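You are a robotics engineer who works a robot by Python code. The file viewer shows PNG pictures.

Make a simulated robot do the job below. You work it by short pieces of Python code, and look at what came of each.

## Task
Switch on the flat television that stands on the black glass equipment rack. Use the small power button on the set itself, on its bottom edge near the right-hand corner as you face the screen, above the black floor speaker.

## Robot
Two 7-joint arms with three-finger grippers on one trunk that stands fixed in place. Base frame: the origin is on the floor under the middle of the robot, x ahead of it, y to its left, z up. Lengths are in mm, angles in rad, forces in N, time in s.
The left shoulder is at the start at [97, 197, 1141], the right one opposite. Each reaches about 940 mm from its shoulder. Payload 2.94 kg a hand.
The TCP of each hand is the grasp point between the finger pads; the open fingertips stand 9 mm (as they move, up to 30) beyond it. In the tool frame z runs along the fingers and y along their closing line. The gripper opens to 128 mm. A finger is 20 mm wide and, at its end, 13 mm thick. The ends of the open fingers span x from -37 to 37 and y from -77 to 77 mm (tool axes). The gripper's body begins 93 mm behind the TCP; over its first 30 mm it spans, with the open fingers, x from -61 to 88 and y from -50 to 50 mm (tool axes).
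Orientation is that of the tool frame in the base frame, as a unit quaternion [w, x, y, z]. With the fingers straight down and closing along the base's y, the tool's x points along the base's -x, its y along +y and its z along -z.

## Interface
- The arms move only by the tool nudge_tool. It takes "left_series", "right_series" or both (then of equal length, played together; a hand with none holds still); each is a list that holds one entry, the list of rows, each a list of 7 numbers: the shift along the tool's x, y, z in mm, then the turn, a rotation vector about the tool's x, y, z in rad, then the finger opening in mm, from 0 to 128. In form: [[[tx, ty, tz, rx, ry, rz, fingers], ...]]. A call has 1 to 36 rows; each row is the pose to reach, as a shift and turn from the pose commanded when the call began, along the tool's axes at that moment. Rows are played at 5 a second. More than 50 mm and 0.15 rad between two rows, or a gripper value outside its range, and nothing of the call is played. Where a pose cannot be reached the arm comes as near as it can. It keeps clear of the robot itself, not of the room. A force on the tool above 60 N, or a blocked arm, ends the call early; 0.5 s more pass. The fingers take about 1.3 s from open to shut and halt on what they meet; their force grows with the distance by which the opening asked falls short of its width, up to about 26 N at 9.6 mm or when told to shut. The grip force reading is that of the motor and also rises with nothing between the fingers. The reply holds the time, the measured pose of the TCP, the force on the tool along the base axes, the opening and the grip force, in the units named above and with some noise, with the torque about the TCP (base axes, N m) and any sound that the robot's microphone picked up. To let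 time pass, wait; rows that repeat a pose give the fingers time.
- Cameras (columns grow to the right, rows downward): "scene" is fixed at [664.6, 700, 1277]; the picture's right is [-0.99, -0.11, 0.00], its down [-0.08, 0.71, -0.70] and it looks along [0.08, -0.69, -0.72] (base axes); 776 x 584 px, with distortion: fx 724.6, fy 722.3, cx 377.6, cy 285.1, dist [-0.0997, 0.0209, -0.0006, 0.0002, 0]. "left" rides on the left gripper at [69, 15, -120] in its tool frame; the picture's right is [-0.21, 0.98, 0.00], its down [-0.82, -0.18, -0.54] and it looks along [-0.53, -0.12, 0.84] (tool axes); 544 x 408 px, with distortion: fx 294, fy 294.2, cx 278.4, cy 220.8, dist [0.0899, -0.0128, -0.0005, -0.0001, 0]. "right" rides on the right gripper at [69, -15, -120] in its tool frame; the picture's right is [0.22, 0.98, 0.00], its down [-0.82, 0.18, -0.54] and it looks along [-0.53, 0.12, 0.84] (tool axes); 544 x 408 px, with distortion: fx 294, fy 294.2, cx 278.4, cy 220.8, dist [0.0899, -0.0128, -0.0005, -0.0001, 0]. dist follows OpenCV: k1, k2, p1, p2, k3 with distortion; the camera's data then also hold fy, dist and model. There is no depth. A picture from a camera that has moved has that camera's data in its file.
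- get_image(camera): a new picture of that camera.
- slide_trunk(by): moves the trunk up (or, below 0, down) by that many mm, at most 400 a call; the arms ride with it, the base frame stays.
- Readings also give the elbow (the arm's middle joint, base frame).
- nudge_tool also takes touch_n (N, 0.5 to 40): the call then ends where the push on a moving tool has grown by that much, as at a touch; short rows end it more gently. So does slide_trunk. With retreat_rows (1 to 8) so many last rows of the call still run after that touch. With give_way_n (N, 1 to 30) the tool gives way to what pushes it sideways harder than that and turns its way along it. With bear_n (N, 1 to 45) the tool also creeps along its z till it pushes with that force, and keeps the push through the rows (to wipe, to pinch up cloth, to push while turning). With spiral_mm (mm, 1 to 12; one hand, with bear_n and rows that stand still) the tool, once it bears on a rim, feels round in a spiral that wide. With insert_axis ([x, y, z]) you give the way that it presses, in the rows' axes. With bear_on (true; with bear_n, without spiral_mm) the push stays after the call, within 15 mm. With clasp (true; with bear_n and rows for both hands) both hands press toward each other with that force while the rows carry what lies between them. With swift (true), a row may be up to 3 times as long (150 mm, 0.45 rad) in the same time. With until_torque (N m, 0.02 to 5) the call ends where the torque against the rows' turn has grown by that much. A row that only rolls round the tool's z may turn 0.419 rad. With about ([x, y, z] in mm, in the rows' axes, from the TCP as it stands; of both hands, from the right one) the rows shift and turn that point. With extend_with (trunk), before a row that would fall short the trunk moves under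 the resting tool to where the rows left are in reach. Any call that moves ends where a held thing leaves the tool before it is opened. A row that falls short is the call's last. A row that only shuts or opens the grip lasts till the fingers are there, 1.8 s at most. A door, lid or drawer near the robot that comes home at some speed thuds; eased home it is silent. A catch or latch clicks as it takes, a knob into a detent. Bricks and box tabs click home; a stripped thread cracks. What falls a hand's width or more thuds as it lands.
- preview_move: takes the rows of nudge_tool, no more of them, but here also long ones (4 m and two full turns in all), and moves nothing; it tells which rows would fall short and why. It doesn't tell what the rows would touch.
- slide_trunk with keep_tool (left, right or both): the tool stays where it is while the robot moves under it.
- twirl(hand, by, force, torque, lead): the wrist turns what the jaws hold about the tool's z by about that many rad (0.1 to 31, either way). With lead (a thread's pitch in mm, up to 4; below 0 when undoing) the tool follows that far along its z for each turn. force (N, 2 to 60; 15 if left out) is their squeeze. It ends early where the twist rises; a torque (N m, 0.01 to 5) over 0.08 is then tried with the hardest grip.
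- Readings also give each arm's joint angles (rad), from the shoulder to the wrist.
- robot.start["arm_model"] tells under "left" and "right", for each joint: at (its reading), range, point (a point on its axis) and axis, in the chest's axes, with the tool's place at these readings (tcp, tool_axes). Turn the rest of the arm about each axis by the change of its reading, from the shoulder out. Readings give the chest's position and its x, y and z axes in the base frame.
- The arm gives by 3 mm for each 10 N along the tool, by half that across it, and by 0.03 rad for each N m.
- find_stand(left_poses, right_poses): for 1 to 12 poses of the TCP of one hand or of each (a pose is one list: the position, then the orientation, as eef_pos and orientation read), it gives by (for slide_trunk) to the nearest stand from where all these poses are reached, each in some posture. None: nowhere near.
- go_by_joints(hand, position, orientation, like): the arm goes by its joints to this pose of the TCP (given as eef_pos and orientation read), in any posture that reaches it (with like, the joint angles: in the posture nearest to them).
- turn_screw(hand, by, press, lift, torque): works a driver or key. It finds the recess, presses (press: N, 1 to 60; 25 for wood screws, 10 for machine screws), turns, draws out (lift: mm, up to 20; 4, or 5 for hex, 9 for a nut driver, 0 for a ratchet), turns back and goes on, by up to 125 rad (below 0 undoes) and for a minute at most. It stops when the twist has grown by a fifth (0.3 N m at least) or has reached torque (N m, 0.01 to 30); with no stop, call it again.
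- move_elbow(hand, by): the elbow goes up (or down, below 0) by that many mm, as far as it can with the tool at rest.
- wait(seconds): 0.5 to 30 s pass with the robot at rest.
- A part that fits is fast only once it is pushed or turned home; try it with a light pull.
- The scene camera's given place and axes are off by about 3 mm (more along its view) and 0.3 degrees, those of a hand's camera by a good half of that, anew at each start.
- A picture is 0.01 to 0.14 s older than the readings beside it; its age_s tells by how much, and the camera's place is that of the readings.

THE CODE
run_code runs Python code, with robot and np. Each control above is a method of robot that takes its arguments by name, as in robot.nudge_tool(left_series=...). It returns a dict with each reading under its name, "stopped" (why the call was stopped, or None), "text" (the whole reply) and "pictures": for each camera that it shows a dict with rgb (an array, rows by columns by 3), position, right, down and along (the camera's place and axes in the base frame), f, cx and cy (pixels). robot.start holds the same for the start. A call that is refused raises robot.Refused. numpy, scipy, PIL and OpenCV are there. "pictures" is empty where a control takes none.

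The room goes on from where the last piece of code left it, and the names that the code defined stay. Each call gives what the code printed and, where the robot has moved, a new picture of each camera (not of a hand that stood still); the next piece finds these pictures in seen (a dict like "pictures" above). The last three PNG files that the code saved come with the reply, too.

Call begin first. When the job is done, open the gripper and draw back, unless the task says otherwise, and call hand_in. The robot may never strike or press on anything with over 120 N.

Request:
begin()

```text
The code runs in /workdir/runs/start0.
time_s: 0.0
left_eef_pos: [543.0, 403.3, 794.6]
left_orientation: [0.0, -0.002, 1.0, 0.001]
left_wrist_force: [0.3, -0.3, -0.5]
left_torque: [0.0, -0.01, 0.03]
left_width: 127.8
left_grip_force: 0.0
left_joint angles: [0.803, 1.293, -0.25, 1.724, 1.265, -1.606, 0.445]
left_elbow: [227.5, 518.9, 1028.6]
right_eef_pos: [564.9, -55.9, 750.6]
right_orientation: [0.0, 0.0, 1.0, 0.0]
right_wrist_force: [-1.0, -0.4, -1.1]
right_torque: [-0.04, 0.01, -0.01]
right_width: 127.9
right_grip_force: 0.0
right_joint angles: [1.335, 0.737, -0.834, 1.721, -2.112, 1.712, -2.061]
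right_elbow: [383.9, -340.3, 956.8]
trunk travel left (down, up): [-360.0, 187.0]
chest position: [62.6, -0.4, 1153.2]
chest axes: [[0.8532, 0.0003, -0.5215], [-0.0004, 1.0, 0.0], [0.5215, 0.0002, 0.8532]]
at 0 s; pictures: scene, right, left
```

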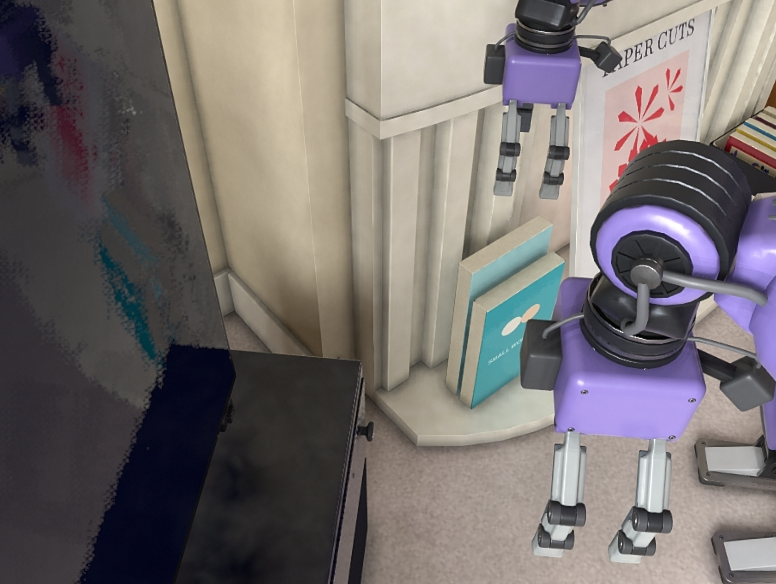

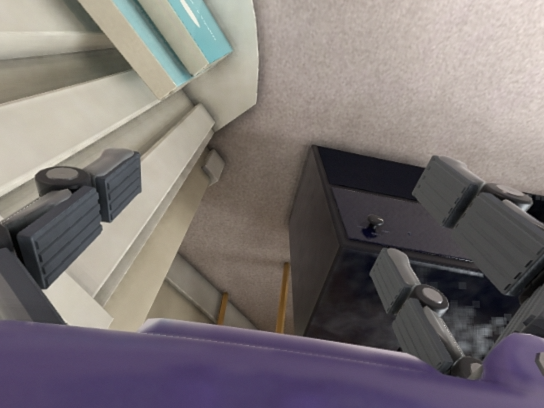

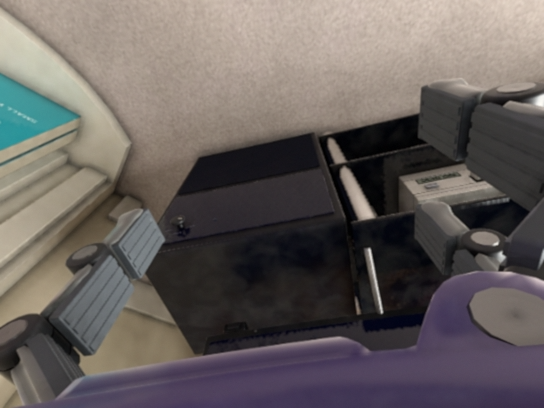

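```python
import cv2, numpy as np
from PIL import Image
print(robot.start.keys())
P=robot.start['pictures']
for k,v in P.items():
    print(k,{a:b for a,b in v.items() if a!='rgb'})
def crop(p,x0,y0,x1,y1,s,name,gamma=1.0):
    im=p['rgb'][y0:y1,x0:x1].astype(np.float32)/255
    im=(im**gamma*255).astype(np.uint8)
    im=cv2.resize(im,None,fx=s,fy=s,interpolation=cv2.INTER_CUBIC)
    Image.fromarray(im).save(name)
crop(P['scene'],160,320,320,480,6,'a.png',0.5)
crop(P['left'],170,270,330,390,6,'b.png',0.5)
print(robot.start['arm_model'])
```

```text
dict_keys(['stopped', 'text', 'time_s', 'left_eef_pos', 'left_orientation', 'left_wrist_force', 'left_torque', 'left_width', 'left_grip_force', 'left_joint angles', 'left_elbow', 'right_eef_pos', 'right_orientation', 'right_wrist_force', 'right_torque', 'right_width', 'right_grip_force', 'right_joint angles', 'right_elbow', 'trunk travel left (down, up)', 'chest position', 'chest axes', 'pictures', 'arm_model'])
scene {'position': array([ 664.6,  700. , 1277. ]), 'right': array([-0.9938, -0.1115,  0.    ]), 'down': array([-0.0798,  0.7112, -0.6985]), 'along': array([ 0.0779, -0.6941, -0.7156]), 'f': 724.6, 'cx': 377.6, 'cy': 285.1, 'fy': 722.3, 'dist': array([-0.0997,  0.0209, -0.0006,  0.0002,  0.    ]), 'model': 'radial', 'age_s': 0.054}
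right {'position': array([495.8, -70.6, 870.2]), 'right': array([-2.155e-01,  9.765e-01,  5.000e-04]), 'down': array([0.8215, 0.1811, 0.5407]), 'along': array([ 0.528 ,  0.117 , -0.8412]), 'f': 294.0, 'cx': 278.4, 'cy': 220.8, 'fy': 294.2, 'dist': array([ 0.0899, -0.0128, -0.0005, -0.0001,  0.    ]), 'model': 'radial', 'age_s': 0.036}
left {'position': array([473.3, 417.4, 915.8]), 'right': array([ 2.144e-01,  9.768e-01, -1.000e-04]), 'down': array([ 0.8214, -0.1803,  0.5411]), 'along': array([ 0.5285, -0.116 , -0.841 ]), 'f': 294.0, 'cx': 278.4, 'cy': 220.8, 'fy': 294.2, 'dist': array([ 0.0899, -0.0128, -0.0005, -0.0001,  0.    ]), 'model': 'radial', 'age_s': 0.036}
{'left': {'at': [0.80355, 1.29294, -0.25045, 1.72456, 1.26467, -1.6057, 0.44436], 'range': [[-1.15192, 2.96706], [-0.40143, 2.56563], [-2.56563, 2.56563], [0.03491, 2.51327], [-2.86234, 2.86234], [-2.00713, 2.00713], [-3.00197, 3.00197]], 'point': [[20.0, 125.6, 0.0], [35.5, 196.6, 6.3], [78.5, 296.2, -6.2], [204.4, 519.5, -20.2], [301.3, 500.2, 32.4], [473.1, 402.1, 146.7], [501.8, 402.1, 99.8]], 'axis': [[0.0, -0.9553, -0.2955], [0.6941, -0.2127, 0.6877], [-0.3932, -0.9122, 0.1148], [0.4121, -0.2864, -0.865], [-0.752, 0.4292, -0.5004], [-0.3664, -0.9031, -0.224], [-0.5215, -0.0001, 0.8532]], 'slides': [False, False, False, False, False, False, False], 'tcp': [597.2, 402.1, -56.3], 'tool_axes': [[-0.8532, -0.0004, -0.5215], [-0.0004, 1.0, -0.0002], [0.5215, 0.0001, -0.8532]]}, 'right': {'at': [1.335, 0.73705, -0.83444, 1.72159, -2.11202, 1.71182, -2.06141], 'range': [[-1.15192, 2.96706], [-0.40143, 2.56563], [-2.56563, 2.56563], [0.03491, 2.51327], [-2.86234, 2.86234], [-2.00713, 2.00713], [-3.00197, 3.00197]], 'point': [[20.0, -125.6, 0.0], [41.0, -193.7, 15.8], [137.2, -244.7, 7.4], [376.1, -338.2, -1.2],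 [440.4, -254.9, 37.1], [514.4, -55.3, 120.1], [543.1, -55.4, 73.2]], 'axis': [[0.0, -0.9553, 0.2955], [-0.2336, -0.2873, -0.9289], [0.8809, -0.4669, -0.0771], [-0.1033, -0.3487, 0.9315], [0.3243, 0.8735, 0.363], [-0.7527, 0.4707, -0.4603], [0.5217, -0.0001, -0.8531]], 'slides': [False, False, False, False, False, False, False], 'tcp': [638.6, -55.4, -83.0], 'tool_axes': [[-0.8531, -0.0004, -0.5217], [-0.0003, 1.0, -0.0003], [0.5217, -0.0001, -0.8531]]}}
at 0 s; pictures: a.png, b.png
```

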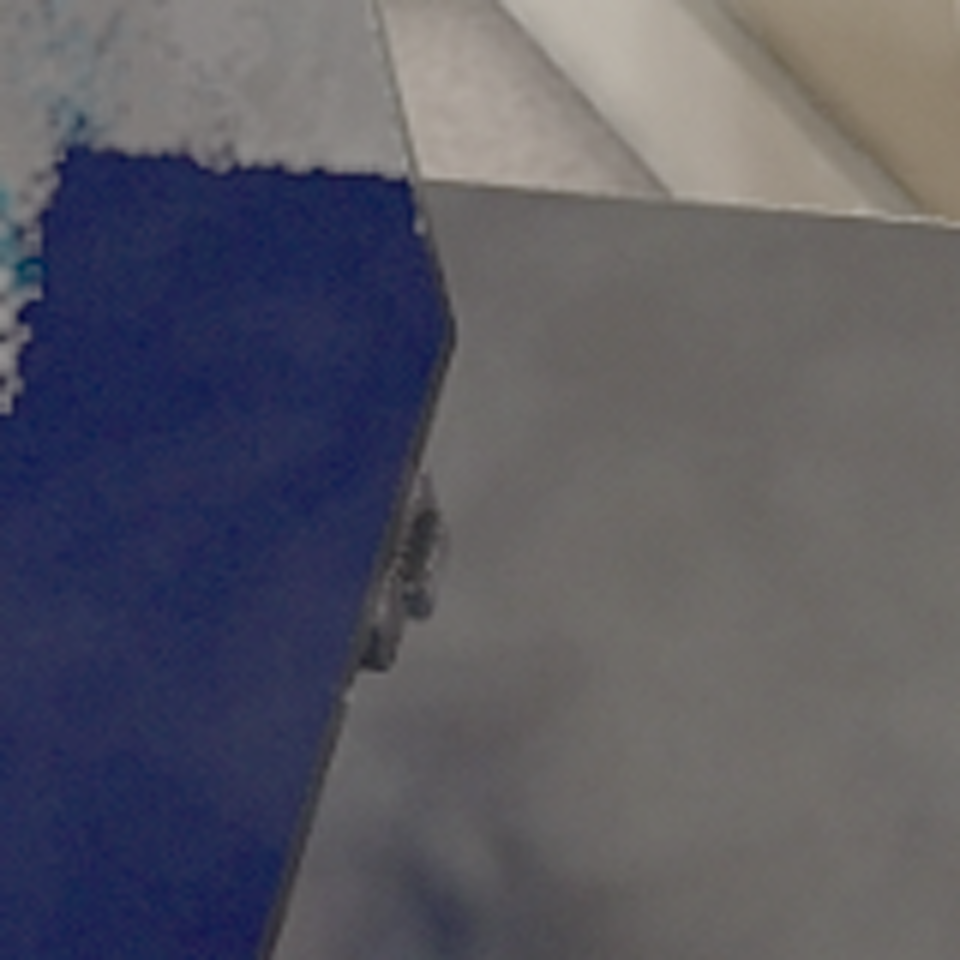

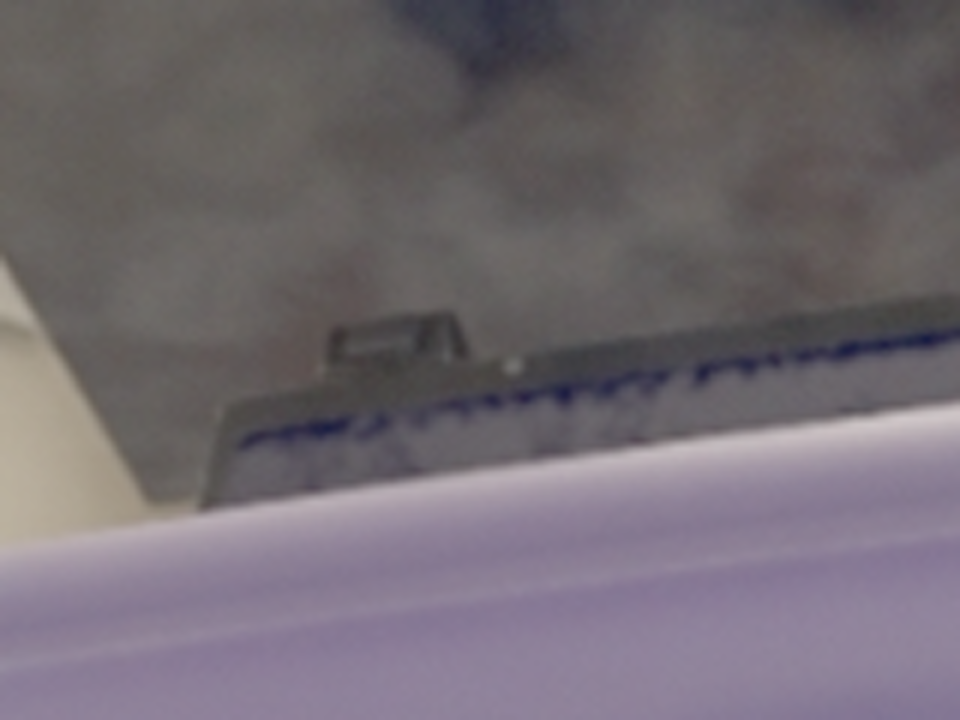

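```python
def ray(p,u,v):
    K=np.array([[p['f'],0,p['cx']],[0,p['fy'],p['cy']],[0,0,1.]])
    n=cv2.undistortPoints(np.array([[[u,v]]],float),K,np.array(p['dist'],float))[0,0]
    d=n[0]*p['right']+n[1]*p['down']+p['along']
    return np.array(p['position'],float),d/np.linalg.norm(d)
def tri(*obs):
    A=np.zeros((3,3));b=np.zeros(3);R=[]
    for p,u,v in obs:
        o,d=ray(p,u,v);M=np.eye(3)-np.outer(d,d);A+=M;b+=M@o;R.append((o,M))
    X=np.linalg.solve(A,b)
    return X.round(1),[round(float(np.linalg.norm(M@(X-o))),1) for o,M in R]
def proj(p,X):
    d=np.array(X,float)-p['position']
    c=np.array([d@p['right'],d@p['down'],d@p['along']])
    K=np.array([[p['f'],0,p['cx']],[0,p['fy'],p['cy']],[0,0,1.]])
    return cv2.projectPoints(c[None],np.zeros(3),np.zeros(3),K,np.array(p['dist'],float))[0][0,0].round(1)
def onz(p,u,v,z):
    o,d=ray(p,u,v);return (o+d*(z-o[2])/d[2]).round(1)
S,L,R=P['scene'],P['left'],P['right']
print('tv corner',tri((S,160+455/6,320+335/6),(L,170+222/6,270+405/6)))
print('button',tri((S,160+420/6,320+560/6),(L,170+395/6,270+330/6)))
print('led',tri((S,160+348/6,320+695/6),(L,170+513/6,270+366/6)))
print('spk front right top',tri((S,361,361),(R,342,247)))
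print('knob',tri((S,369,431),(L,179,221),(R,376,221)))
crop(S,0,0,776,584,2,'a.png',0.6)
crop(L,0,0,544,408,2,'b.png',0.6)
crop(R,0,0,544,408,2,'c.png',0.6)
```

```text
tv corner (array([891.4, 198. , 585.1]), [0.6, 0.6])
button (array([887.9, 247.4, 573.4]), [2.3, 2.3])
led (array([889.5, 285.8, 589. ]), [0.0, 0.0])
spk front right top (array([756. ,  90.7, 497.6]), [0.2, 0.2])
knob (array([737.1, 159.6, 429.5]), [1.5, 1.6, 1.2])
at 0 s; pictures: a.png, b.png, c.png
```

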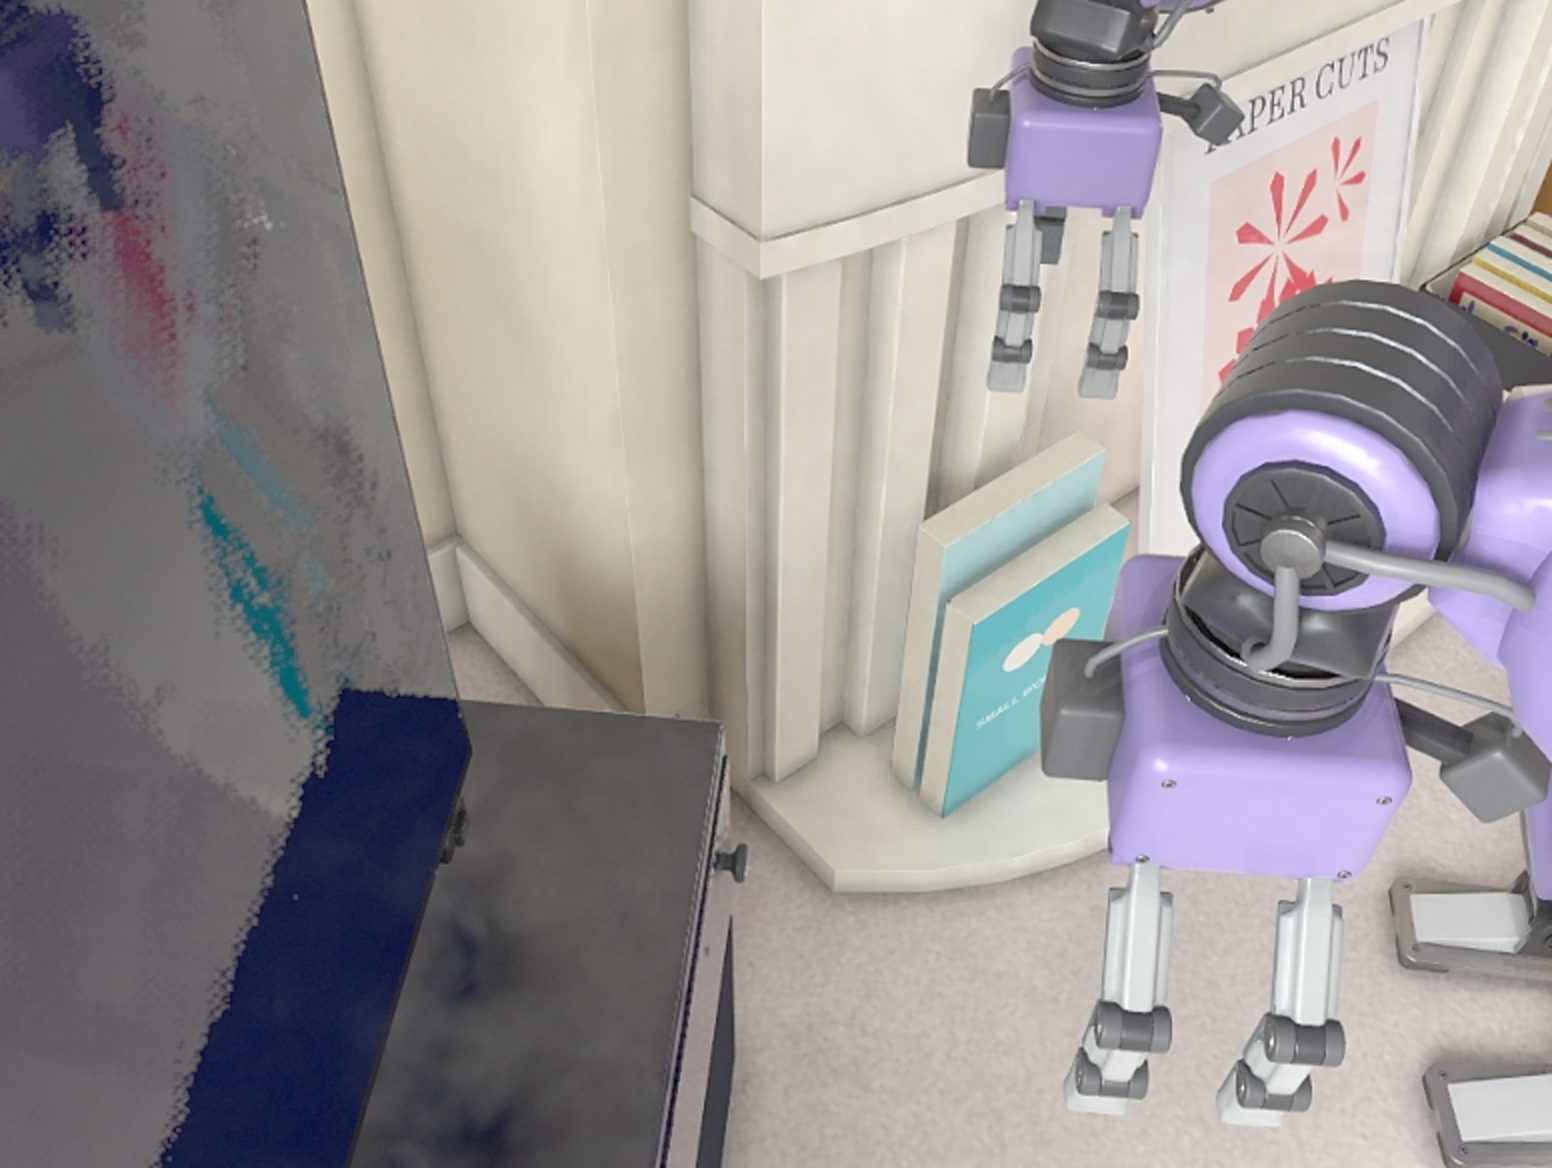

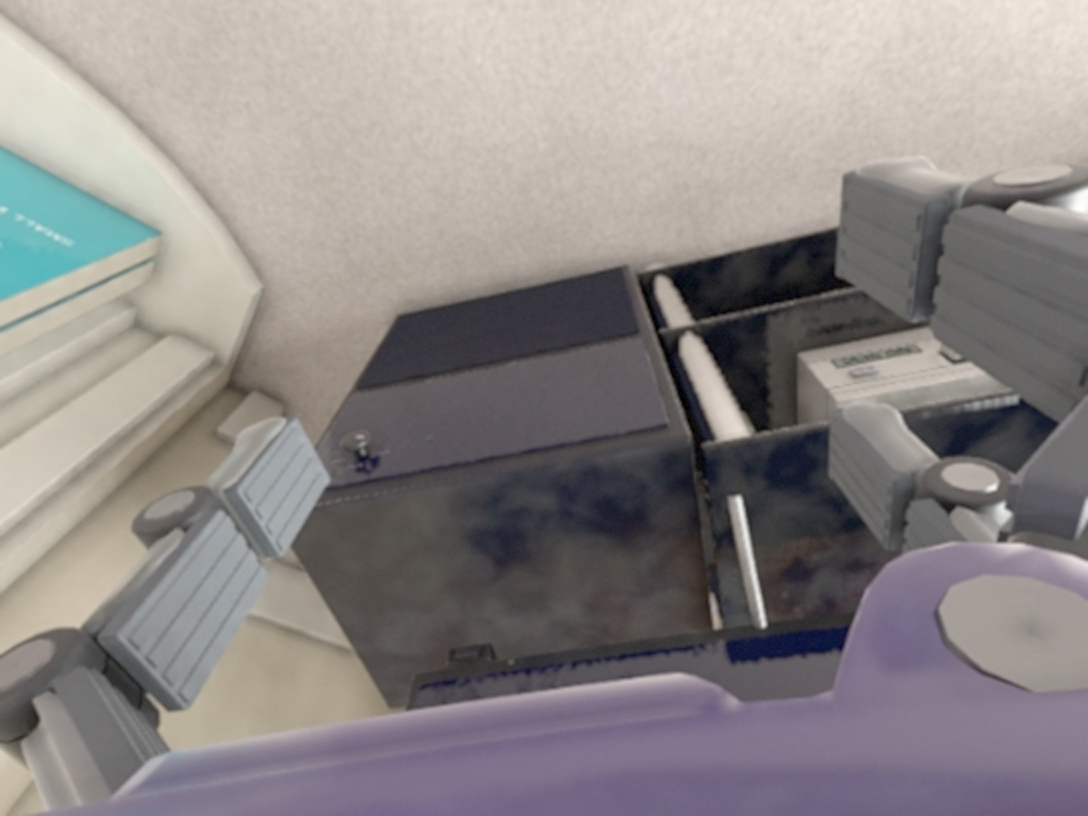

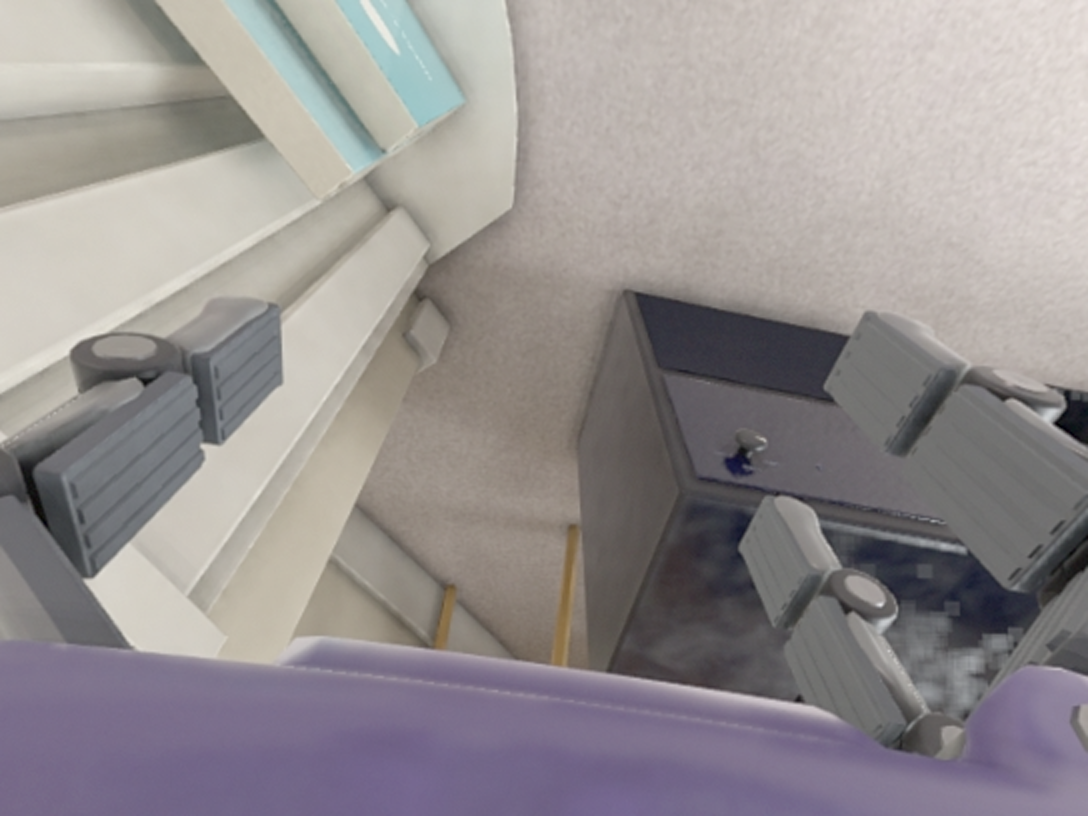

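```python
from scipy.spatial.transform import Rotation as Ro
def q2R(q): return Ro.from_quat([q[1],q[2],q[3],q[0]])
def R2q(R):
    x,y,z,w=R.as_quat(); return [float(w),float(x),float(y),float(z)]
last=dict(robot.start)
def pose(h,r=None):
    r=r or last
    return np.array(r[h+'_eef_pos'],float),q2R(r[h+'_orientation'])
def mkrows(h,p1,R1,w,step=30,astep=0.1,p0=None,R0=None,hold=0):
    if p0 is None: p0,R0=pose(h)
    d=R0.inv().apply(np.array(p1,float)-p0); rv=(R0.inv()*R1).as_rotvec()
    n=int(max(1,np.ceil(np.linalg.norm(d)/step),np.ceil(np.linalg.norm(rv)/astep)))
    rows=[[*(d*i/n).tolist(),*(rv*i/n).tolist(),w] for i in range(1,n+1)]
    return rows+[rows[-1]]*hold
def Rzy(z,y):
    z=np.array(z,float);z/=np.linalg.norm(z);y=np.array(y,float);y-=z*(y@z);y/=np.linalg.norm(y)
    return Ro.from_matrix(np.c_[np.cross(y,z),y,z])
def zdir(pitch,yaw=0):
    a,b=np.radians(pitch),np.radians(yaw); return np.array([np.cos(a)*np.cos(b),np.cos(a)*np.sin(b),-np.sin(a)])
Rv=Rzy(zdir(25),[0,1,0])
print(robot.preview_move(left_series=[mkrows('left',[680,260,610],Rv,128)])['text'])
for nm,p,Rr in [('view',[680,260,610],Rv),('flat',[880,247,560],Rzy(zdir(0),[0,0,-1])),('flat2',[880,247,560],Rzy(zdir(0),[0,0,1])),('p20',[880,247,560],Rzy(zdir(20),[0,0,-1])),('p20b',[880,247,560],Rzy(zdir(20),[0,1,0]))]:
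    print(nm,robot.find_stand(left_poses=[p+R2q(Rr)])['text'])
print('col corner',tri((S,381,137),(S,381,137.5),(R,113,319)))
print('book',tri((S,472,408),(R,232,51),(L,80,118)))
print('hearth',tri((S,417,438),(R,256,103),(L,130,144)))
```

```text
every row is in reach
view by: -100.0
flat by: -300.0
flat2 by: -300.0
p20 by: -300.0
p20b by: -300.0
col corner (array([ 757.3, -173.6,  681.2]), [1.5, 0.9, 2.4])
book (array([ 569.1, -166.7,   45.9]), [1.8, 1.0, 2.5])
hearth (array([672.7, -93.1,  18.8]), [5.3, 0.7, 5.6])
at 0 s; pictures: scene
```

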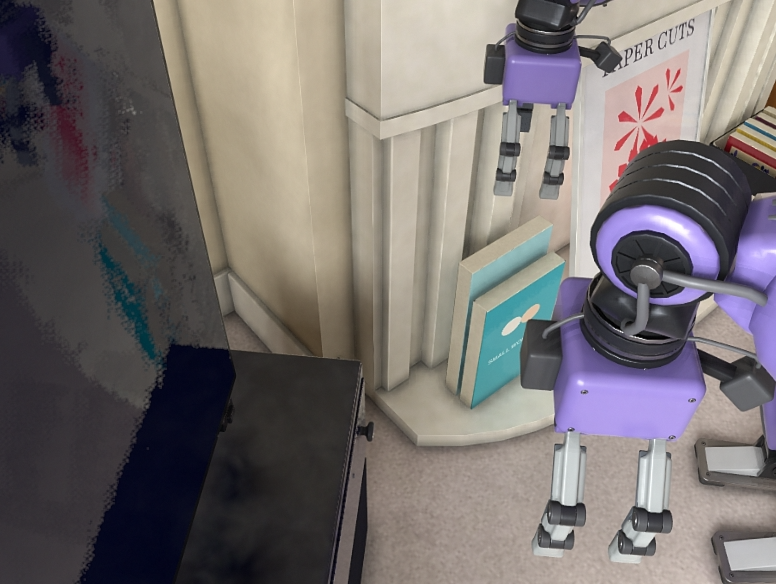

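```python
for uv in [(381,137),(440,120),(500,102),(347,115)]: print(uv,onz(S,*uv,681))
for uv in [(417,438),(480,435),(550,417),(375,393)]: print('hearth',uv,onz(S,*uv,25))
for z in (240,280,320): print('book top',z,onz(S,487,310,z),onz(S,565,260,z),onz(S,552,224,z))
for z in (550,600,650,700): print('poster top',z,onz(S,585,42,z),onz(S,712,10,z))
print(robot.find_stand(left_poses=[[880,247,560]+R2q(Rzy(zdir(10),[0,0,1]))]))
```

```text
(381, 137) [ 758.  -176.6  681. ]
(440, 120) [ 675.5 -231.2  681. ]
(500, 102) [ 585.7 -293.3  681. ]
(347, 115) [ 815.2 -229.1  681. ]
hearth (417, 438) [674.2 -95.1  25. ]
hearth (480, 435) [ 548.2 -115.8   25. ]
hearth (550, 417) [ 404.5 -174.5   25. ]
hearth (375, 393) [ 770.7 -196.3   25. ]
book top 240 [ 559.1 -262.2  240. ] [ 397.5 -422.2  240. ] [ 418.1 -535.3  240. ]
book top 280 [ 563.2 -225.1  280. ] [ 407.8 -378.9  280. ] [ 427.6 -487.6  280. ]
book top 320 [ 567.2 -188.   320. ] [ 418.1 -335.6  320. ] [ 437.1 -440.   320. ]
poster top 550 [ 382.7 -782.   550. ] [  60.8 -997.3  550. ]
poster top 600 [ 402.1 -680.   600. ] [ 102.4 -880.6  600. ]
poster top 650 [ 421.5 -578.1  650. ] [ 143.9 -763.9  650. ]
poster top 700 [ 440.9 -476.2  700. ] [ 185.4 -647.1  700. ]
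{'stopped': None, 'text': 'by: -300.0', 'by': -300.0, 'pictures': {}}
at 0 s; pictures: scene
```

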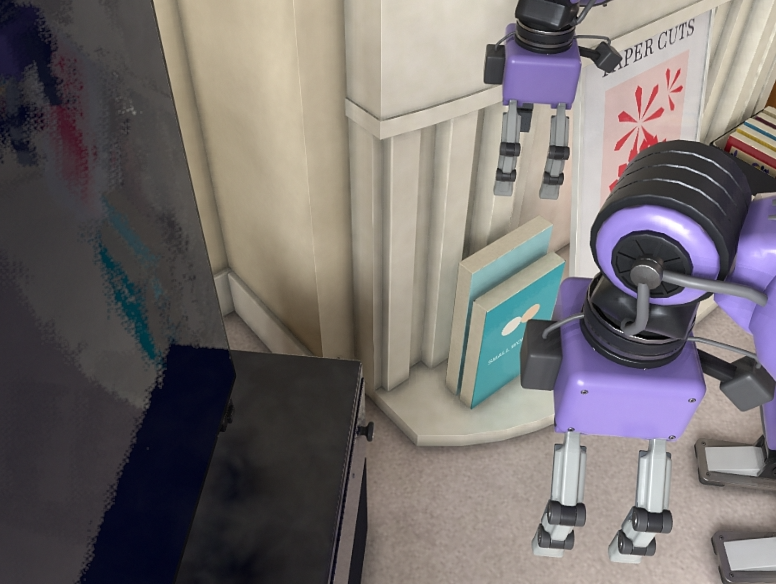

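```python
def fd(p): return round(float((p[0]-758)*-0.56+(p[1]+177)*0.83),0)
def show(r):
    global last
    last={**last,**r}
    print('stopped',r['stopped'])
    print(r['text'])
    print('right elbow to fireplace',fd(last['right_elbow']))
p,Rr=pose('right')
rows=mkrows('right',[450,0,750],Rr,128,step=20)
print(robot.preview_move(right_series=[rows])['text'])
r=robot.nudge_tool(right_series=[rows]);show(r)
```

```text
every row is in reach
stopped None
time_s: 1.9
left_eef_pos: [543.0, 403.4, 794.6]
left_orientation: [0.0, -0.002, 1.0, 0.001]
left_wrist_force: [-0.4, -1.6, 1.3]
left_torque: [-0.02, -0.02, -0.01]
left_width: 127.8
left_grip_force: 0.0
left_joint angles: [0.803, 1.293, -0.25, 1.724, 1.265, -1.606, 0.445]
left_elbow: [227.5, 518.9, 1028.6]
right_eef_pos: [451.0, -2.1, 749.0]
right_orientation: [0.001, 0.0, 1.0, -0.001]
right_wrist_force: [-0.3, -0.1, -0.2]
right_torque: [0.02, 0.01, 0.05]
right_width: 127.9
right_grip_force: 0.1
right_joint angles: [1.342, 0.716, -1.023, 2.023, -2.122, 1.73, -1.691]
right_elbow: [383.8, -329.1, 949.4]
right joints allow a turn about the tool's z of: [4.887, -1.396]
trunk travel left (down, up): [-360.0, 187.0]
chest position: [62.5, -0.4, 1153.2]
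chest axes: [[0.8533, 0.0, -0.5215], [0.0, 1.0, 0.0], [0.5215, 0.0, 0.8533]]
right elbow to fireplace 83.0
at 2 s; pictures: scene, right
```

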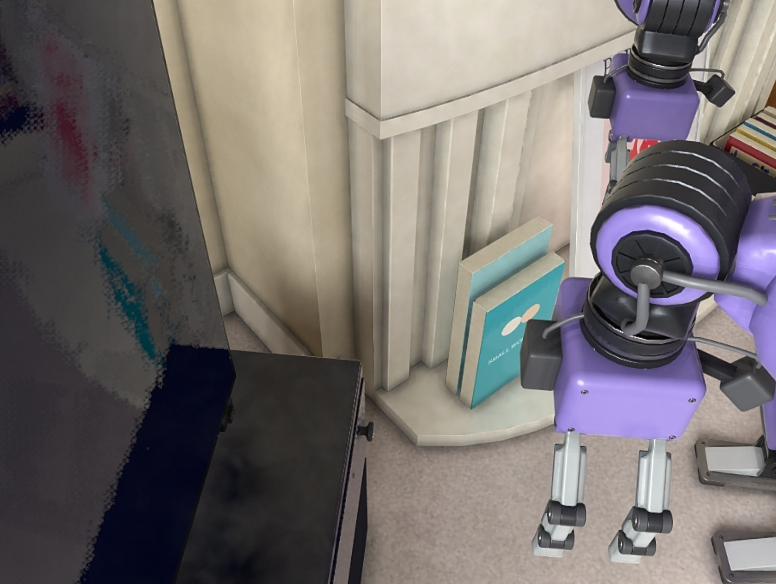

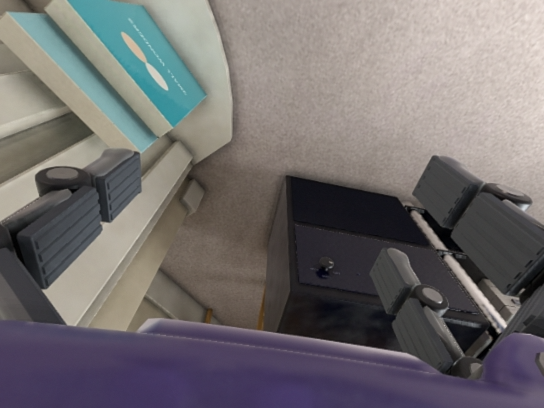

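```python
print(onz(seen['scene'],632,44,681))
rows=mkrows('right',[560,0,800],Rzy(zdir(35,10),[0,1,0]),128,step=20,astep=0.08)
print(robot.preview_move(right_series=[rows])['text'])
r=robot.nudge_tool(right_series=[rows]);show(r)
r=robot.move_elbow(hand='right',by=-80);show(r)
```

```text
[ 350.1 -520.3  681. ]
every row is in reach
stopped stopped in row 11 (right hand): the arm was blocked (forearm on something outside); the commanded pose is now the measured one
time_s: 5.3
left_eef_pos: [543.0, 403.4, 794.6]
left_orientation: [0.0, -0.002, 1.0, 0.001]
left_wrist_force: [-0.3, 0.0, -0.5]
left_torque: [0.02, 0.01, -0.01]
left_width: 127.8
left_grip_force: 0.0
left_joint angles: [0.801, 1.292, -0.251, 1.724, 1.264, -1.604, 0.443]
left_elbow: [227.5, 518.9, 1028.6]
right_eef_pos: [524.4, 6.5, 783.5]
right_orientation: [0.328, -0.023, 0.943, 0.049]
right_wrist_force: [0.9, -0.7, 0.1]
right_torque: [0.04, 0.03, -0.02]
right_width: 127.9
right_grip_force: 0.1
right_joint angles: [1.279, 0.782, -1.136, 2.22, -2.854, 1.583, -1.635]
right_elbow: [365.1, -355.5, 944.4]
right joints allow a turn about the tool's z of: [4.712, -2.793]
the right forearm leant on something, up to 50 N
trunk travel left (down, up): [-361.0, 186.0]
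chest position: [64.0, -1.3, 1154.7]
chest axes: [[0.8537, 0.0, -0.5208], [0.0, 1.0, 0.0001], [0.5208, -0.0001, 0.8537]]
hardest press of base, trunk or arm so far: 47 N
stops so far: 1
stopped in row 11 (right hand): the arm was blocked (forearm on something outside); the commanded pose is now the measured one
right elbow to fireplace 72.0
stopped None
time_s: 5.8
left_eef_pos: [543.0, 403.4, 794.5]
left_orientation: [0.0, -0.002, 1.0, 0.001]
left_wrist_force: [0.1, 0.7, 0.3]
left_torque: [0.0, -0.06, 0.01]
left_width: 127.8
left_grip_force: 0.1
left_joint angles: [0.803, 1.292, -0.251, 1.724, 1.264, -1.604, 0.443]
left_elbow: [226.9, 516.6, 1029.3]
right_eef_pos: [524.3, 6.6, 783.3]
right_orientation: [0.328, -0.023, 0.943, 0.049]
right_wrist_force: [0.8, 0.6, 0.1]
right_torque: [-0.02, -0.03, 0.01]
right_width: 127.9
right_grip_force: 0.1
right_joint angles: [1.279, 0.782, -1.136, 2.22, -2.855, 1.583, -1.634]
right_elbow: [365.1, -355.5, 944.4]
right hand out of reach, approached as far as the arm can: row 1
trunk travel left (down, up): [-361.0, 186.0]
chest position: [64.0, -1.2, 1154.7]
chest axes: [[0.8536, 0.0, -0.5209], [0.0, 1.0, 0.0], [0.5209, 0.0, 0.8536]]
hardest press of base, trunk or arm so far: 47 N
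stops so far: 1
right elbow to fireplace 72.0
at 6 s; hardest press of base, trunk or arm so far: 47 N; pictures: scene, right
```

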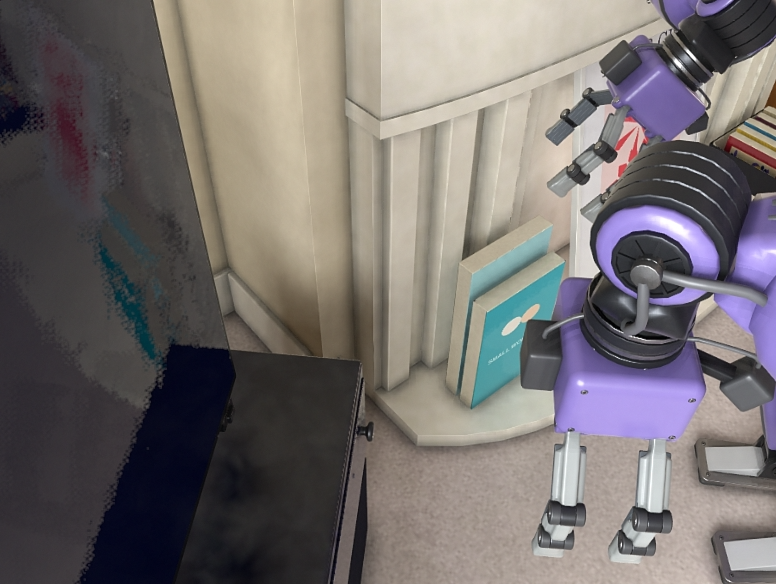

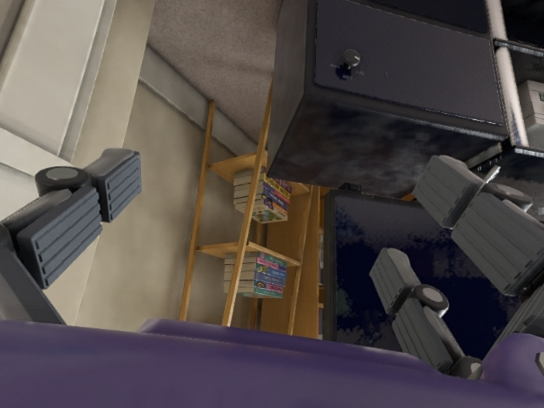

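```python
from scipy.optimize import least_squares
AM=robot.start['arm_model']
def chest(r=None):
    r=r or last
    return np.array(r['chest position'],float),np.array(r['chest axes'],float).T
def fk(h,q,ch=None):
    m=AM[h];c,C=ch or chest()
    Rm=np.eye(3);t=np.zeros(3);pts=[]
    for i in range(7):
        p=np.array(m['point'][i]);a=np.array(m['axis'][i]);a=a/np.linalg.norm(a)
        pts.append(Rm@p+t)
        Ri=Ro.from_rotvec(a*(q[i]-m['at'][i])).as_matrix()
        t=Rm@(p-Ri@p)+t;Rm=Rm@Ri
    tcp=Rm@np.array(m['tcp'])+t;T=Rm@np.array(m['tool_axes']).T
    return c+C@tcp,Ro.from_matrix(C@T),np.array([c+C@p for p in pts])
for h in ('left','right'):
    p,Rr,pts=fk(h,last[h+'_joint angles'])
    print(h,p.round(1),np.round(R2q(Rr),3),last[h+'_eef_pos'],last[h+'_orientation'],last[h+'_elbow']);print(pts.round(0))
for rr in (robot.start,):
    p,Rr,pts=fk('right',rr['right_joint angles'],chest(rr));print(pts.round(0))
r=robot.wait(seconds=0.5);show(r)
```

```text
left [544.5 400.7 794.8] [ 0.001  0.     1.    -0.   ] [543.0, 403.4, 794.5] [0.0, -0.002, 1.0, 0.001] [226.9, 516.6, 1029.3]
[[  81.  124. 1144.]
 [  98.  195. 1142.]
 [ 128.  295. 1108.]
 [ 228.  518. 1031.]
 [ 338.  499. 1025.]
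 [ 544.  401. 1033.]
 [ 544.  401.  978.]]
right [524.8   4.9 783.4] [ 0.328 -0.023  0.943  0.05 ] [524.3, 6.6, 783.3] [0.328, -0.023, 0.943, 0.049] [365.1, -355.5, 944.4]
[[  81. -127. 1144.]
 [ 106. -195. 1146.]
 [ 179. -252. 1088.]
 [ 364. -357.  944.]
 [ 386. -247.  940.]
 [ 378.  -21.  969.]
 [ 412.  -15.  926.]]
[[  80. -126. 1143.]
 [ 106. -194. 1145.]
 [ 184. -245. 1088.]
 [ 383. -338.  956.]
 [ 458. -255.  955.]
 [ 564.  -56.  987.]
 [ 564.  -56.  932.]]
stopped None
time_s: 6.3
left_eef_pos: [543.0, 403.3, 794.6]
left_orientation: [0.0, -0.002, 1.0, 0.001]
left_wrist_force: [0.3, 0.5, -0.4]
left_mean force: [-0.07, 0.45, -0.21]
left_torque: [0.01, -0.02, 0.01]
left_width: 127.8
left_grip_force: 0.1
left_joint angles: [0.803, 1.292, -0.251, 1.724, 1.264, -1.604, 0.443]
left_elbow: [226.9, 516.6, 1029.3]
right_eef_pos: [524.4, 6.6, 783.5]
right_orientation: [0.328, -0.023, 0.943, 0.049]
right_wrist_force: [-0.2, 0.3, -0.3]
right_mean force: [0.33, 0.19, -0.04]
right_torque: [0.02, -0.04, -0.04]
right_width: 127.9
right_grip_force: 0.0
right_joint angles: [1.279, 0.782, -1.136, 2.22, -2.854, 1.583, -1.634]
right_elbow: [365.1, -355.5, 944.4]
trunk travel left (down, up): [-361.0, 186.0]
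chest position: [64.0, -1.2, 1154.7]
chest axes: [[0.8536, 0.0, -0.5209], [0.0, 1.0, 0.0], [0.5209, 0.0, 0.8536]]
hardest press of base, trunk or arm so far: 47 N
stops so far: 1
right elbow to fireplace 72.0
at 6 s; hardest press of base, trunk or arm so far: 47 N; pictures: scene
```

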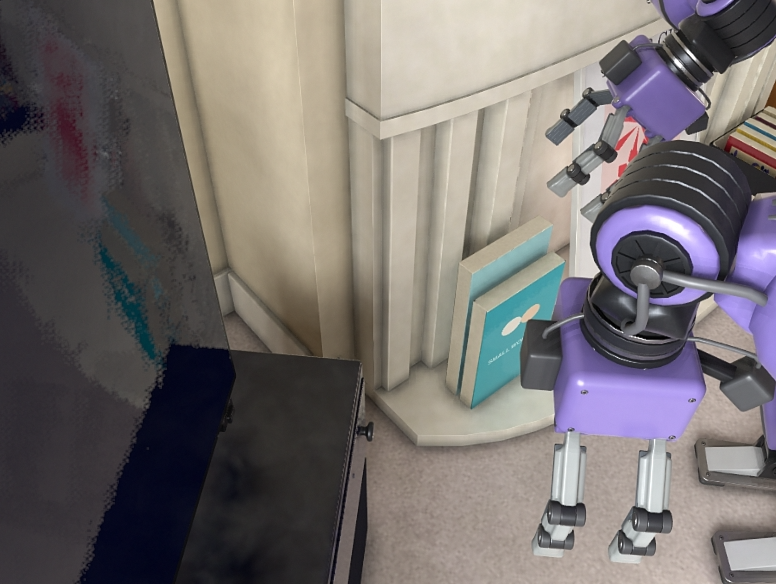

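```python
def lims(h,m=0.1):
    a=np.array(AM[h]['range']);return a[:,0]+m,a[:,1]-m
def ik(h,p,Rr,q0,elbow=None,we=0.05,wq=1.0,wo=300,ch=None,m=0.1):
    lo,hi=lims(h,m);q0=np.array(q0,float)
    def f(q):
        pp,RR,pts=fk(h,q,ch)
        e=[pp-p,wo*(RR*Rr.inv()).as_rotvec(),wq*(q-q0)]
        if elbow is not None: e.append(we*(pts[3]-elbow))
        return np.concatenate(e)
    s=least_squares(f,np.clip(q0,lo+1e-3,hi-1e-3),bounds=(lo,hi));return s.x
def path(h,q0,q1,n=6,ch=None):
    for t in np.linspace(0,1,n):
        q=np.array(q0)*(1-t)+np.array(q1)*t
        p,Rr,pts=fk(h,q,ch)
        print(round(t,2),'elb',pts[3].round(0),fd(pts[3]),'wr',pts[5].round(0),'tcp',p.round(0),'z',Rr.apply([0,0,1]).round(2),'x',Rr.apply([1,0,0]).round(2))
q0=np.array(last['right_joint angles'])
lo,hi=lims('right',0.25)
def f(q):
    p,Rr,pts=fk('right',q)
    return np.concatenate([pts[3]-[215,-275,835],0.7*(pts[5]-[420,-20,890]),0.5*(p-[590,10,740]),25*(q-q0)])
qg=least_squares(f,np.clip(q0,lo+.01,hi-.01),bounds=(lo,hi)).x
print(qg.round(3));path('right',q0,qg,9)
```

```text
[ 0.807  0.402 -0.495  1.928 -2.612  1.231 -1.633]
0.0 elb [ 364. -357.  944.] 71.0 wr [378. -21. 969.] tcp [525.   5. 783.] z [ 0.62  0.11 -0.78] x [-0.78 -0.01 -0.62]
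0.12 elb [ 352. -349.  924.] 85.0 wr [387. -16. 967.] tcp [524.  23. 776.] z [ 0.57  0.16 -0.8 ] x [-0.82  0.07 -0.57]
0.25 elb [ 339. -340.  904.] 99.0 wr [397. -13. 964.] tcp [524.  39. 769.] z [ 0.53  0.22 -0.82] x [-0.85  0.15 -0.51]
0.38 elb [ 323. -332.  885.] 115.0 wr [408. -13. 959.] tcp [525.  52. 762.] z [ 0.49  0.28 -0.83] x [-0.87  0.23 -0.44]
0.5 elb [ 306. -323.  868.] 132.0 wr [418. -16. 953.] tcp [527.  63. 756.] z [ 0.46  0.33 -0.83] x [-0.88  0.31 -0.36]
0.62 elb [ 288. -314.  852.] 149.0 wr [429. -22. 944.] tcp [530.  70. 749.] z [ 0.43  0.39 -0.82] x [-0.88  0.39 -0.27]
0.75 elb [ 268. -306.  837.] 167.0 wr [439. -31. 933.] tcp [534.  73. 742.] z [ 0.4   0.44 -0.8 ] x [-0.86  0.47 -0.18]
0.88 elb [ 248. -297.  823.] 186.0 wr [447. -42. 920.] tcp [539.  73. 733.] z [ 0.39  0.48 -0.79] x [-0.83  0.55 -0.08]
1.0 elb [ 226. -287.  812.] 206.0 wr [454. -56. 903.] tcp [544.  68. 722.] z [ 0.38  0.52 -0.76] x [-0.79  0.61  0.03]
at 6 s; hardest press of base, trunk or arm so far: 47 N; pictures: none, as the robot has not moved
```

```python
def goj(h,q):
    p,Rr,_=fk(h,q)
    # correct for the model's offset at the present pose
    pn,Rn,_=fk(h,last[h+'_joint angles']);pm,Rm=pose(h)
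    r=robot.go_by_joints(hand=h,position=(p+pm-pn).tolist(),orientation=R2q(Rr),like=[float(a) for a in q])
    show(r);print('q err',np.round(np.array(r[h+'_joint angles'])-q,3));return r
ql=np.array(last['left_joint angles'])
Rt=Rzy(zdir(38,-95),[1,0,0])
print(Rt.apply([1,0,0]))
def f(w):
    q=ql.copy();q[4:]=w
    return (fk('left',q)[1]*Rt.inv()).as_rotvec()
s=least_squares(f,ql[4:]);q1=ql.copy();q1[4:]=s.x;print(q1,s.cost)
path('left',ql,q1)
```

```text
[ 1.38777878e-16  6.17118638e-01 -7.86870121e-01]
[ 0.803       1.292      -0.251       1.724       2.13257375 -1.3145622
 -1.26434614] 6.629050868580866e-31
0.0 elb [ 228.  518. 1031.] 874.0 wr [ 544.  401. 1033.] tcp [545. 401. 795.] z [ 0. -0. -1.] x [-1.  0. -0.]
0.2 elb [ 228.  518. 1031.] 874.0 wr [ 544.  401. 1033.] tcp [539. 358. 799.] z [-0.02 -0.18 -0.98] x [-0.94  0.33 -0.04]
0.4 elb [ 228.  518. 1031.] 874.0 wr [ 544.  401. 1033.] tcp [534. 316. 811.] z [-0.04 -0.36 -0.93] x [-0.78  0.59 -0.19]
0.6 elb [ 228.  518. 1031.] 874.0 wr [ 544.  401. 1033.] tcp [530. 278. 830.] z [-0.06 -0.52 -0.85] x [-0.56  0.73 -0.4 ]
0.8 elb [ 228.  518. 1031.] 874.0 wr [ 544.  401. 1033.] tcp [528. 243. 855.] z [-0.07 -0.66 -0.75] x [-0.29  0.73 -0.62]
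1.0 elb [ 228.  518. 1031.] 874.0 wr [ 544.  401. 1033.] tcp [528. 214. 886.] z [-0.07 -0.79 -0.62] x [ 0.    0.62 -0.79]
at 6 s; hardest press of base, trunk or arm so far: 47 N; pictures: none, as the robot has not moved
```

```python
Rt=Rzy(zdir(28,-97),[1,0,0])
s=least_squares(f,ql[4:]);q1=ql.copy();q1[4:]=s.x;print(q1,s.cost)
path('left',ql,q1,3)
r=goj('left',q1)
g=robot.get_image(camera='left')['pictures']['left']
Image.fromarray(cv2.resize(g['rgb'][::-1,::-1],None,fx=2.5,fy=2.5,interpolation=cv2.INTER_CUBIC)).save('a.png')
V1=g
```

```text
[ 0.803       1.292      -0.251       1.724       2.31549466 -1.30516687
 -1.32698614] 7.370049872456328e-25
0.0 elb [ 228.  518. 1031.] 874.0 wr [ 544.  401. 1033.] tcp [545. 401. 795.] z [ 0. -0. -1.] x [-1.  0. -0.]
0.5 elb [ 228.  518. 1031.] 874.0 wr [ 544.  401. 1033.] tcp [525. 279. 829.] z [-0.08 -0.51 -0.85] x [-0.66  0.67 -0.34]
1.0 elb [ 228.  518. 1031.] 874.0 wr [ 544.  401. 1033.] tcp [519. 192. 921.] z [-0.11 -0.88 -0.47] x [ 0.    0.47 -0.88]
stopped None
time_s: 8.9
left_eef_pos: [515.6, 195.5, 920.4]
left_orientation: [0.331, 0.627, 0.584, -0.395]
left_wrist_force: [-0.3, 0.3, 0.4]
left_torque: [0.0, 0.0, 0.01]
left_width: 127.8
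left_grip_force: 0.0
left_joint angles: [0.798, 1.293, -0.239, 1.728, 2.318, -1.309, -1.33]
left_elbow: [226.3, 521.2, 1029.5]
right_eef_pos: [524.4, 6.6, 783.7]
right_orientation: [0.328, -0.023, 0.943, 0.049]
right_wrist_force: [0.1, -0.4, 0.1]
right_torque: [0.03, 0.01, 0.0]
right_width: 127.9
right_grip_force: 0.0
right_joint angles: [1.283, 0.784, -1.134, 2.224, -2.852, 1.587, -1.634]
right_elbow: [363.9, -358.7, 943.6]
trunk travel left (down, up): [-361.0, 186.0]
chest position: [63.2, 0.1, 1152.5]
chest axes: [[0.8528, 0.0, -0.5222], [0.0, 1.0, 0.0001], [0.5222, 0.0, 0.8528]]
hardest press of base, trunk or arm so far: 47 N
stops so far: 1
right elbow to fireplace 70.0
q err [-0.005  0.001  0.012  0.004  0.003 -0.004 -0.003]
at 9 s; hardest press of base, trunk or arm so far: 47 N; pictures: scene, left, a.png
```

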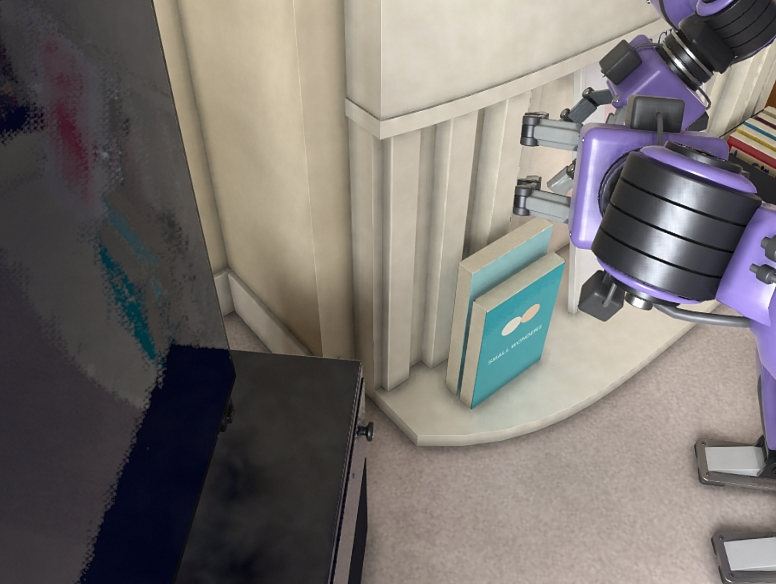

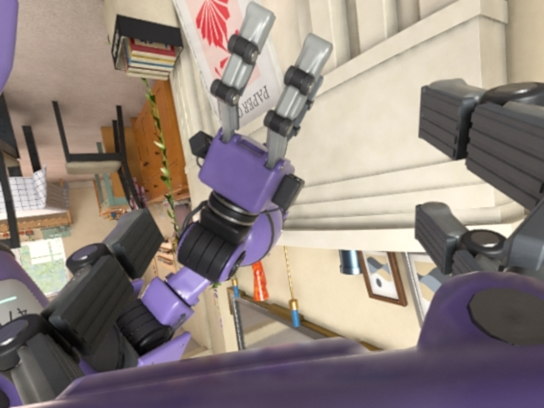

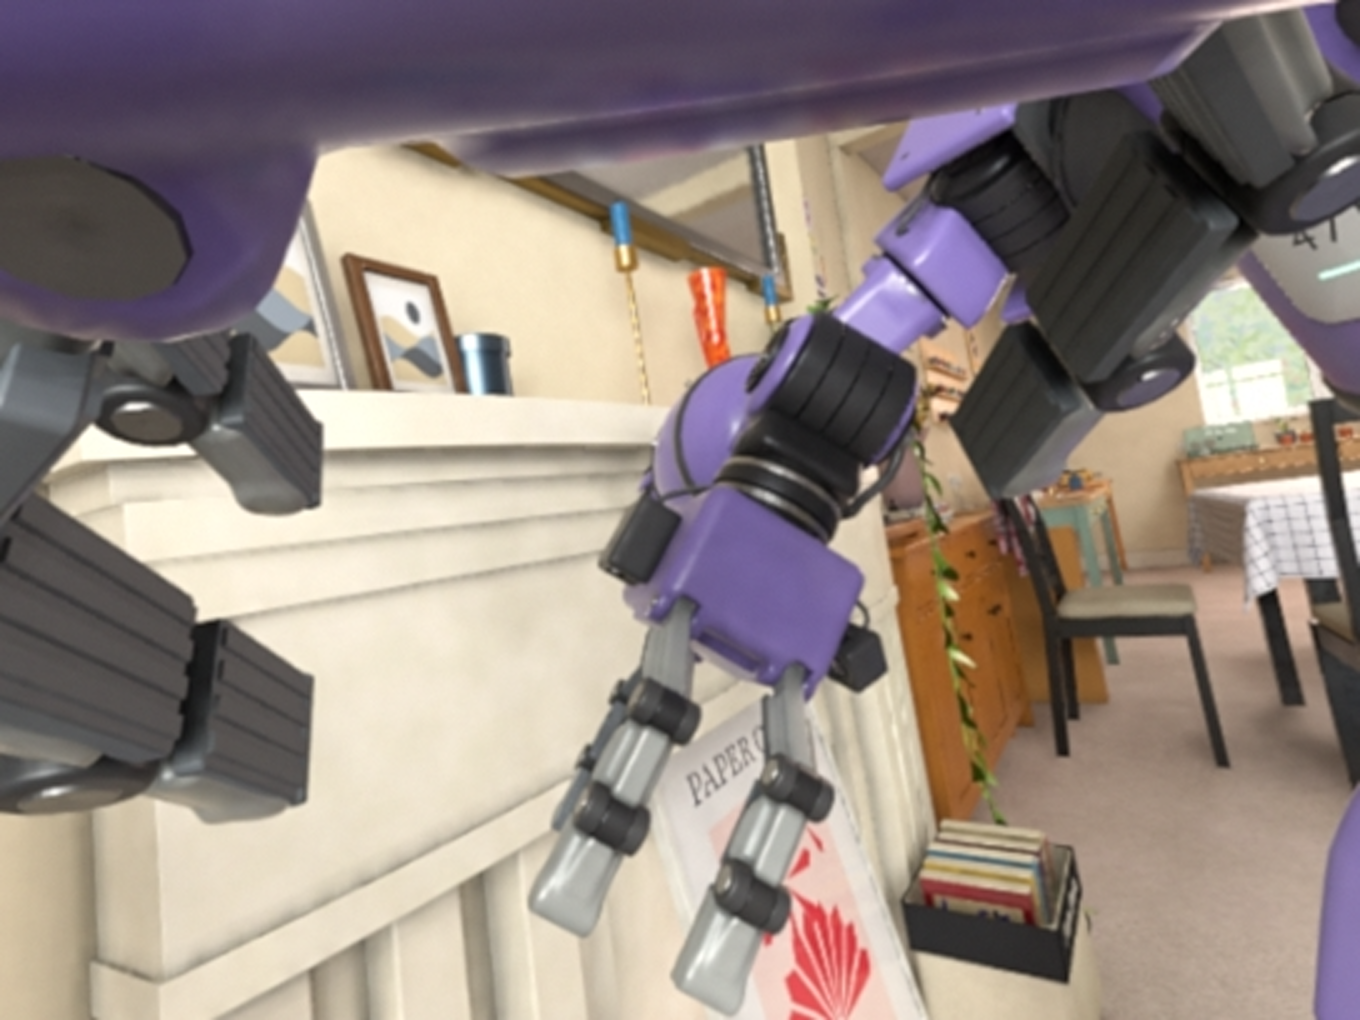

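```python
def fl(u,v,s=2.5): return (543-(u+0.5)/s+0.5,407-(v+0.5)/s+0.5)
a=tri((S,712,10),(V1,*fl(810,702)));print('poster TR',a,fd(a[0]))
a=tri((S,381,137),(V1,*fl(163,1019)));print('col',a,fd(a[0]))
a=tri((S,582,48),(V1,*fl(655,778)));print('poster TL',a,fd(a[0]))
q0=np.array(last['right_joint angles'])
r=goj('right',q0+(qg-q0)*0.3)
```

```text
poster TR (array([  72.7, -946.4,  570.2]), [5.9, 5.9]) -255.0
col (array([ 754.9, -163.6,  693.1]), [3.2, 3.2]) 13.0
poster TL (array([ 400.2, -689.3,  582.7]), [3.7, 3.7]) -225.0
stopped None
time_s: 9.8
left_eef_pos: [515.7, 195.7, 920.2]
left_orientation: [0.331, 0.625, 0.586, -0.395]
left_wrist_force: [0.3, 0.5, 0.9]
left_torque: [0.01, 0.02, 0.01]
left_width: 127.8
left_grip_force: 0.1
left_joint angles: [0.796, 1.29, -0.243, 1.724, 2.314, -1.311, -1.33]
left_elbow: [225.2, 521.3, 1031.2]
right_eef_pos: [522.2, 47.4, 766.1]
right_orientation: [0.261, 0.054, 0.954, 0.14]
right_wrist_force: [0.0, 0.3, -0.9]
right_torque: [0.02, 0.0, -0.02]
right_width: 127.9
right_grip_force: 0.0
right_joint angles: [1.154, 0.672, -0.96, 2.128, -2.773, 1.475, -1.621]
right_elbow: [334.3, -337.0, 901.7]
trunk travel left (down, up): [-361.0, 186.0]
chest position: [64.1, -0.5, 1154.7]
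chest axes: [[0.8539, 0.0, -0.5205], [0.0, 1.0, 0.0], [0.5205, 0.0, 0.8539]]
hardest press of base, trunk or arm so far: 47 N
stops so far: 1
right elbow to fireplace 104.0
q err [ 0.014  0.003 -0.018 -0.007  0.007 -0.005  0.013]
at 10 s; hardest press of base, trunk or arm so far: 47 N; pictures: scene, right
```

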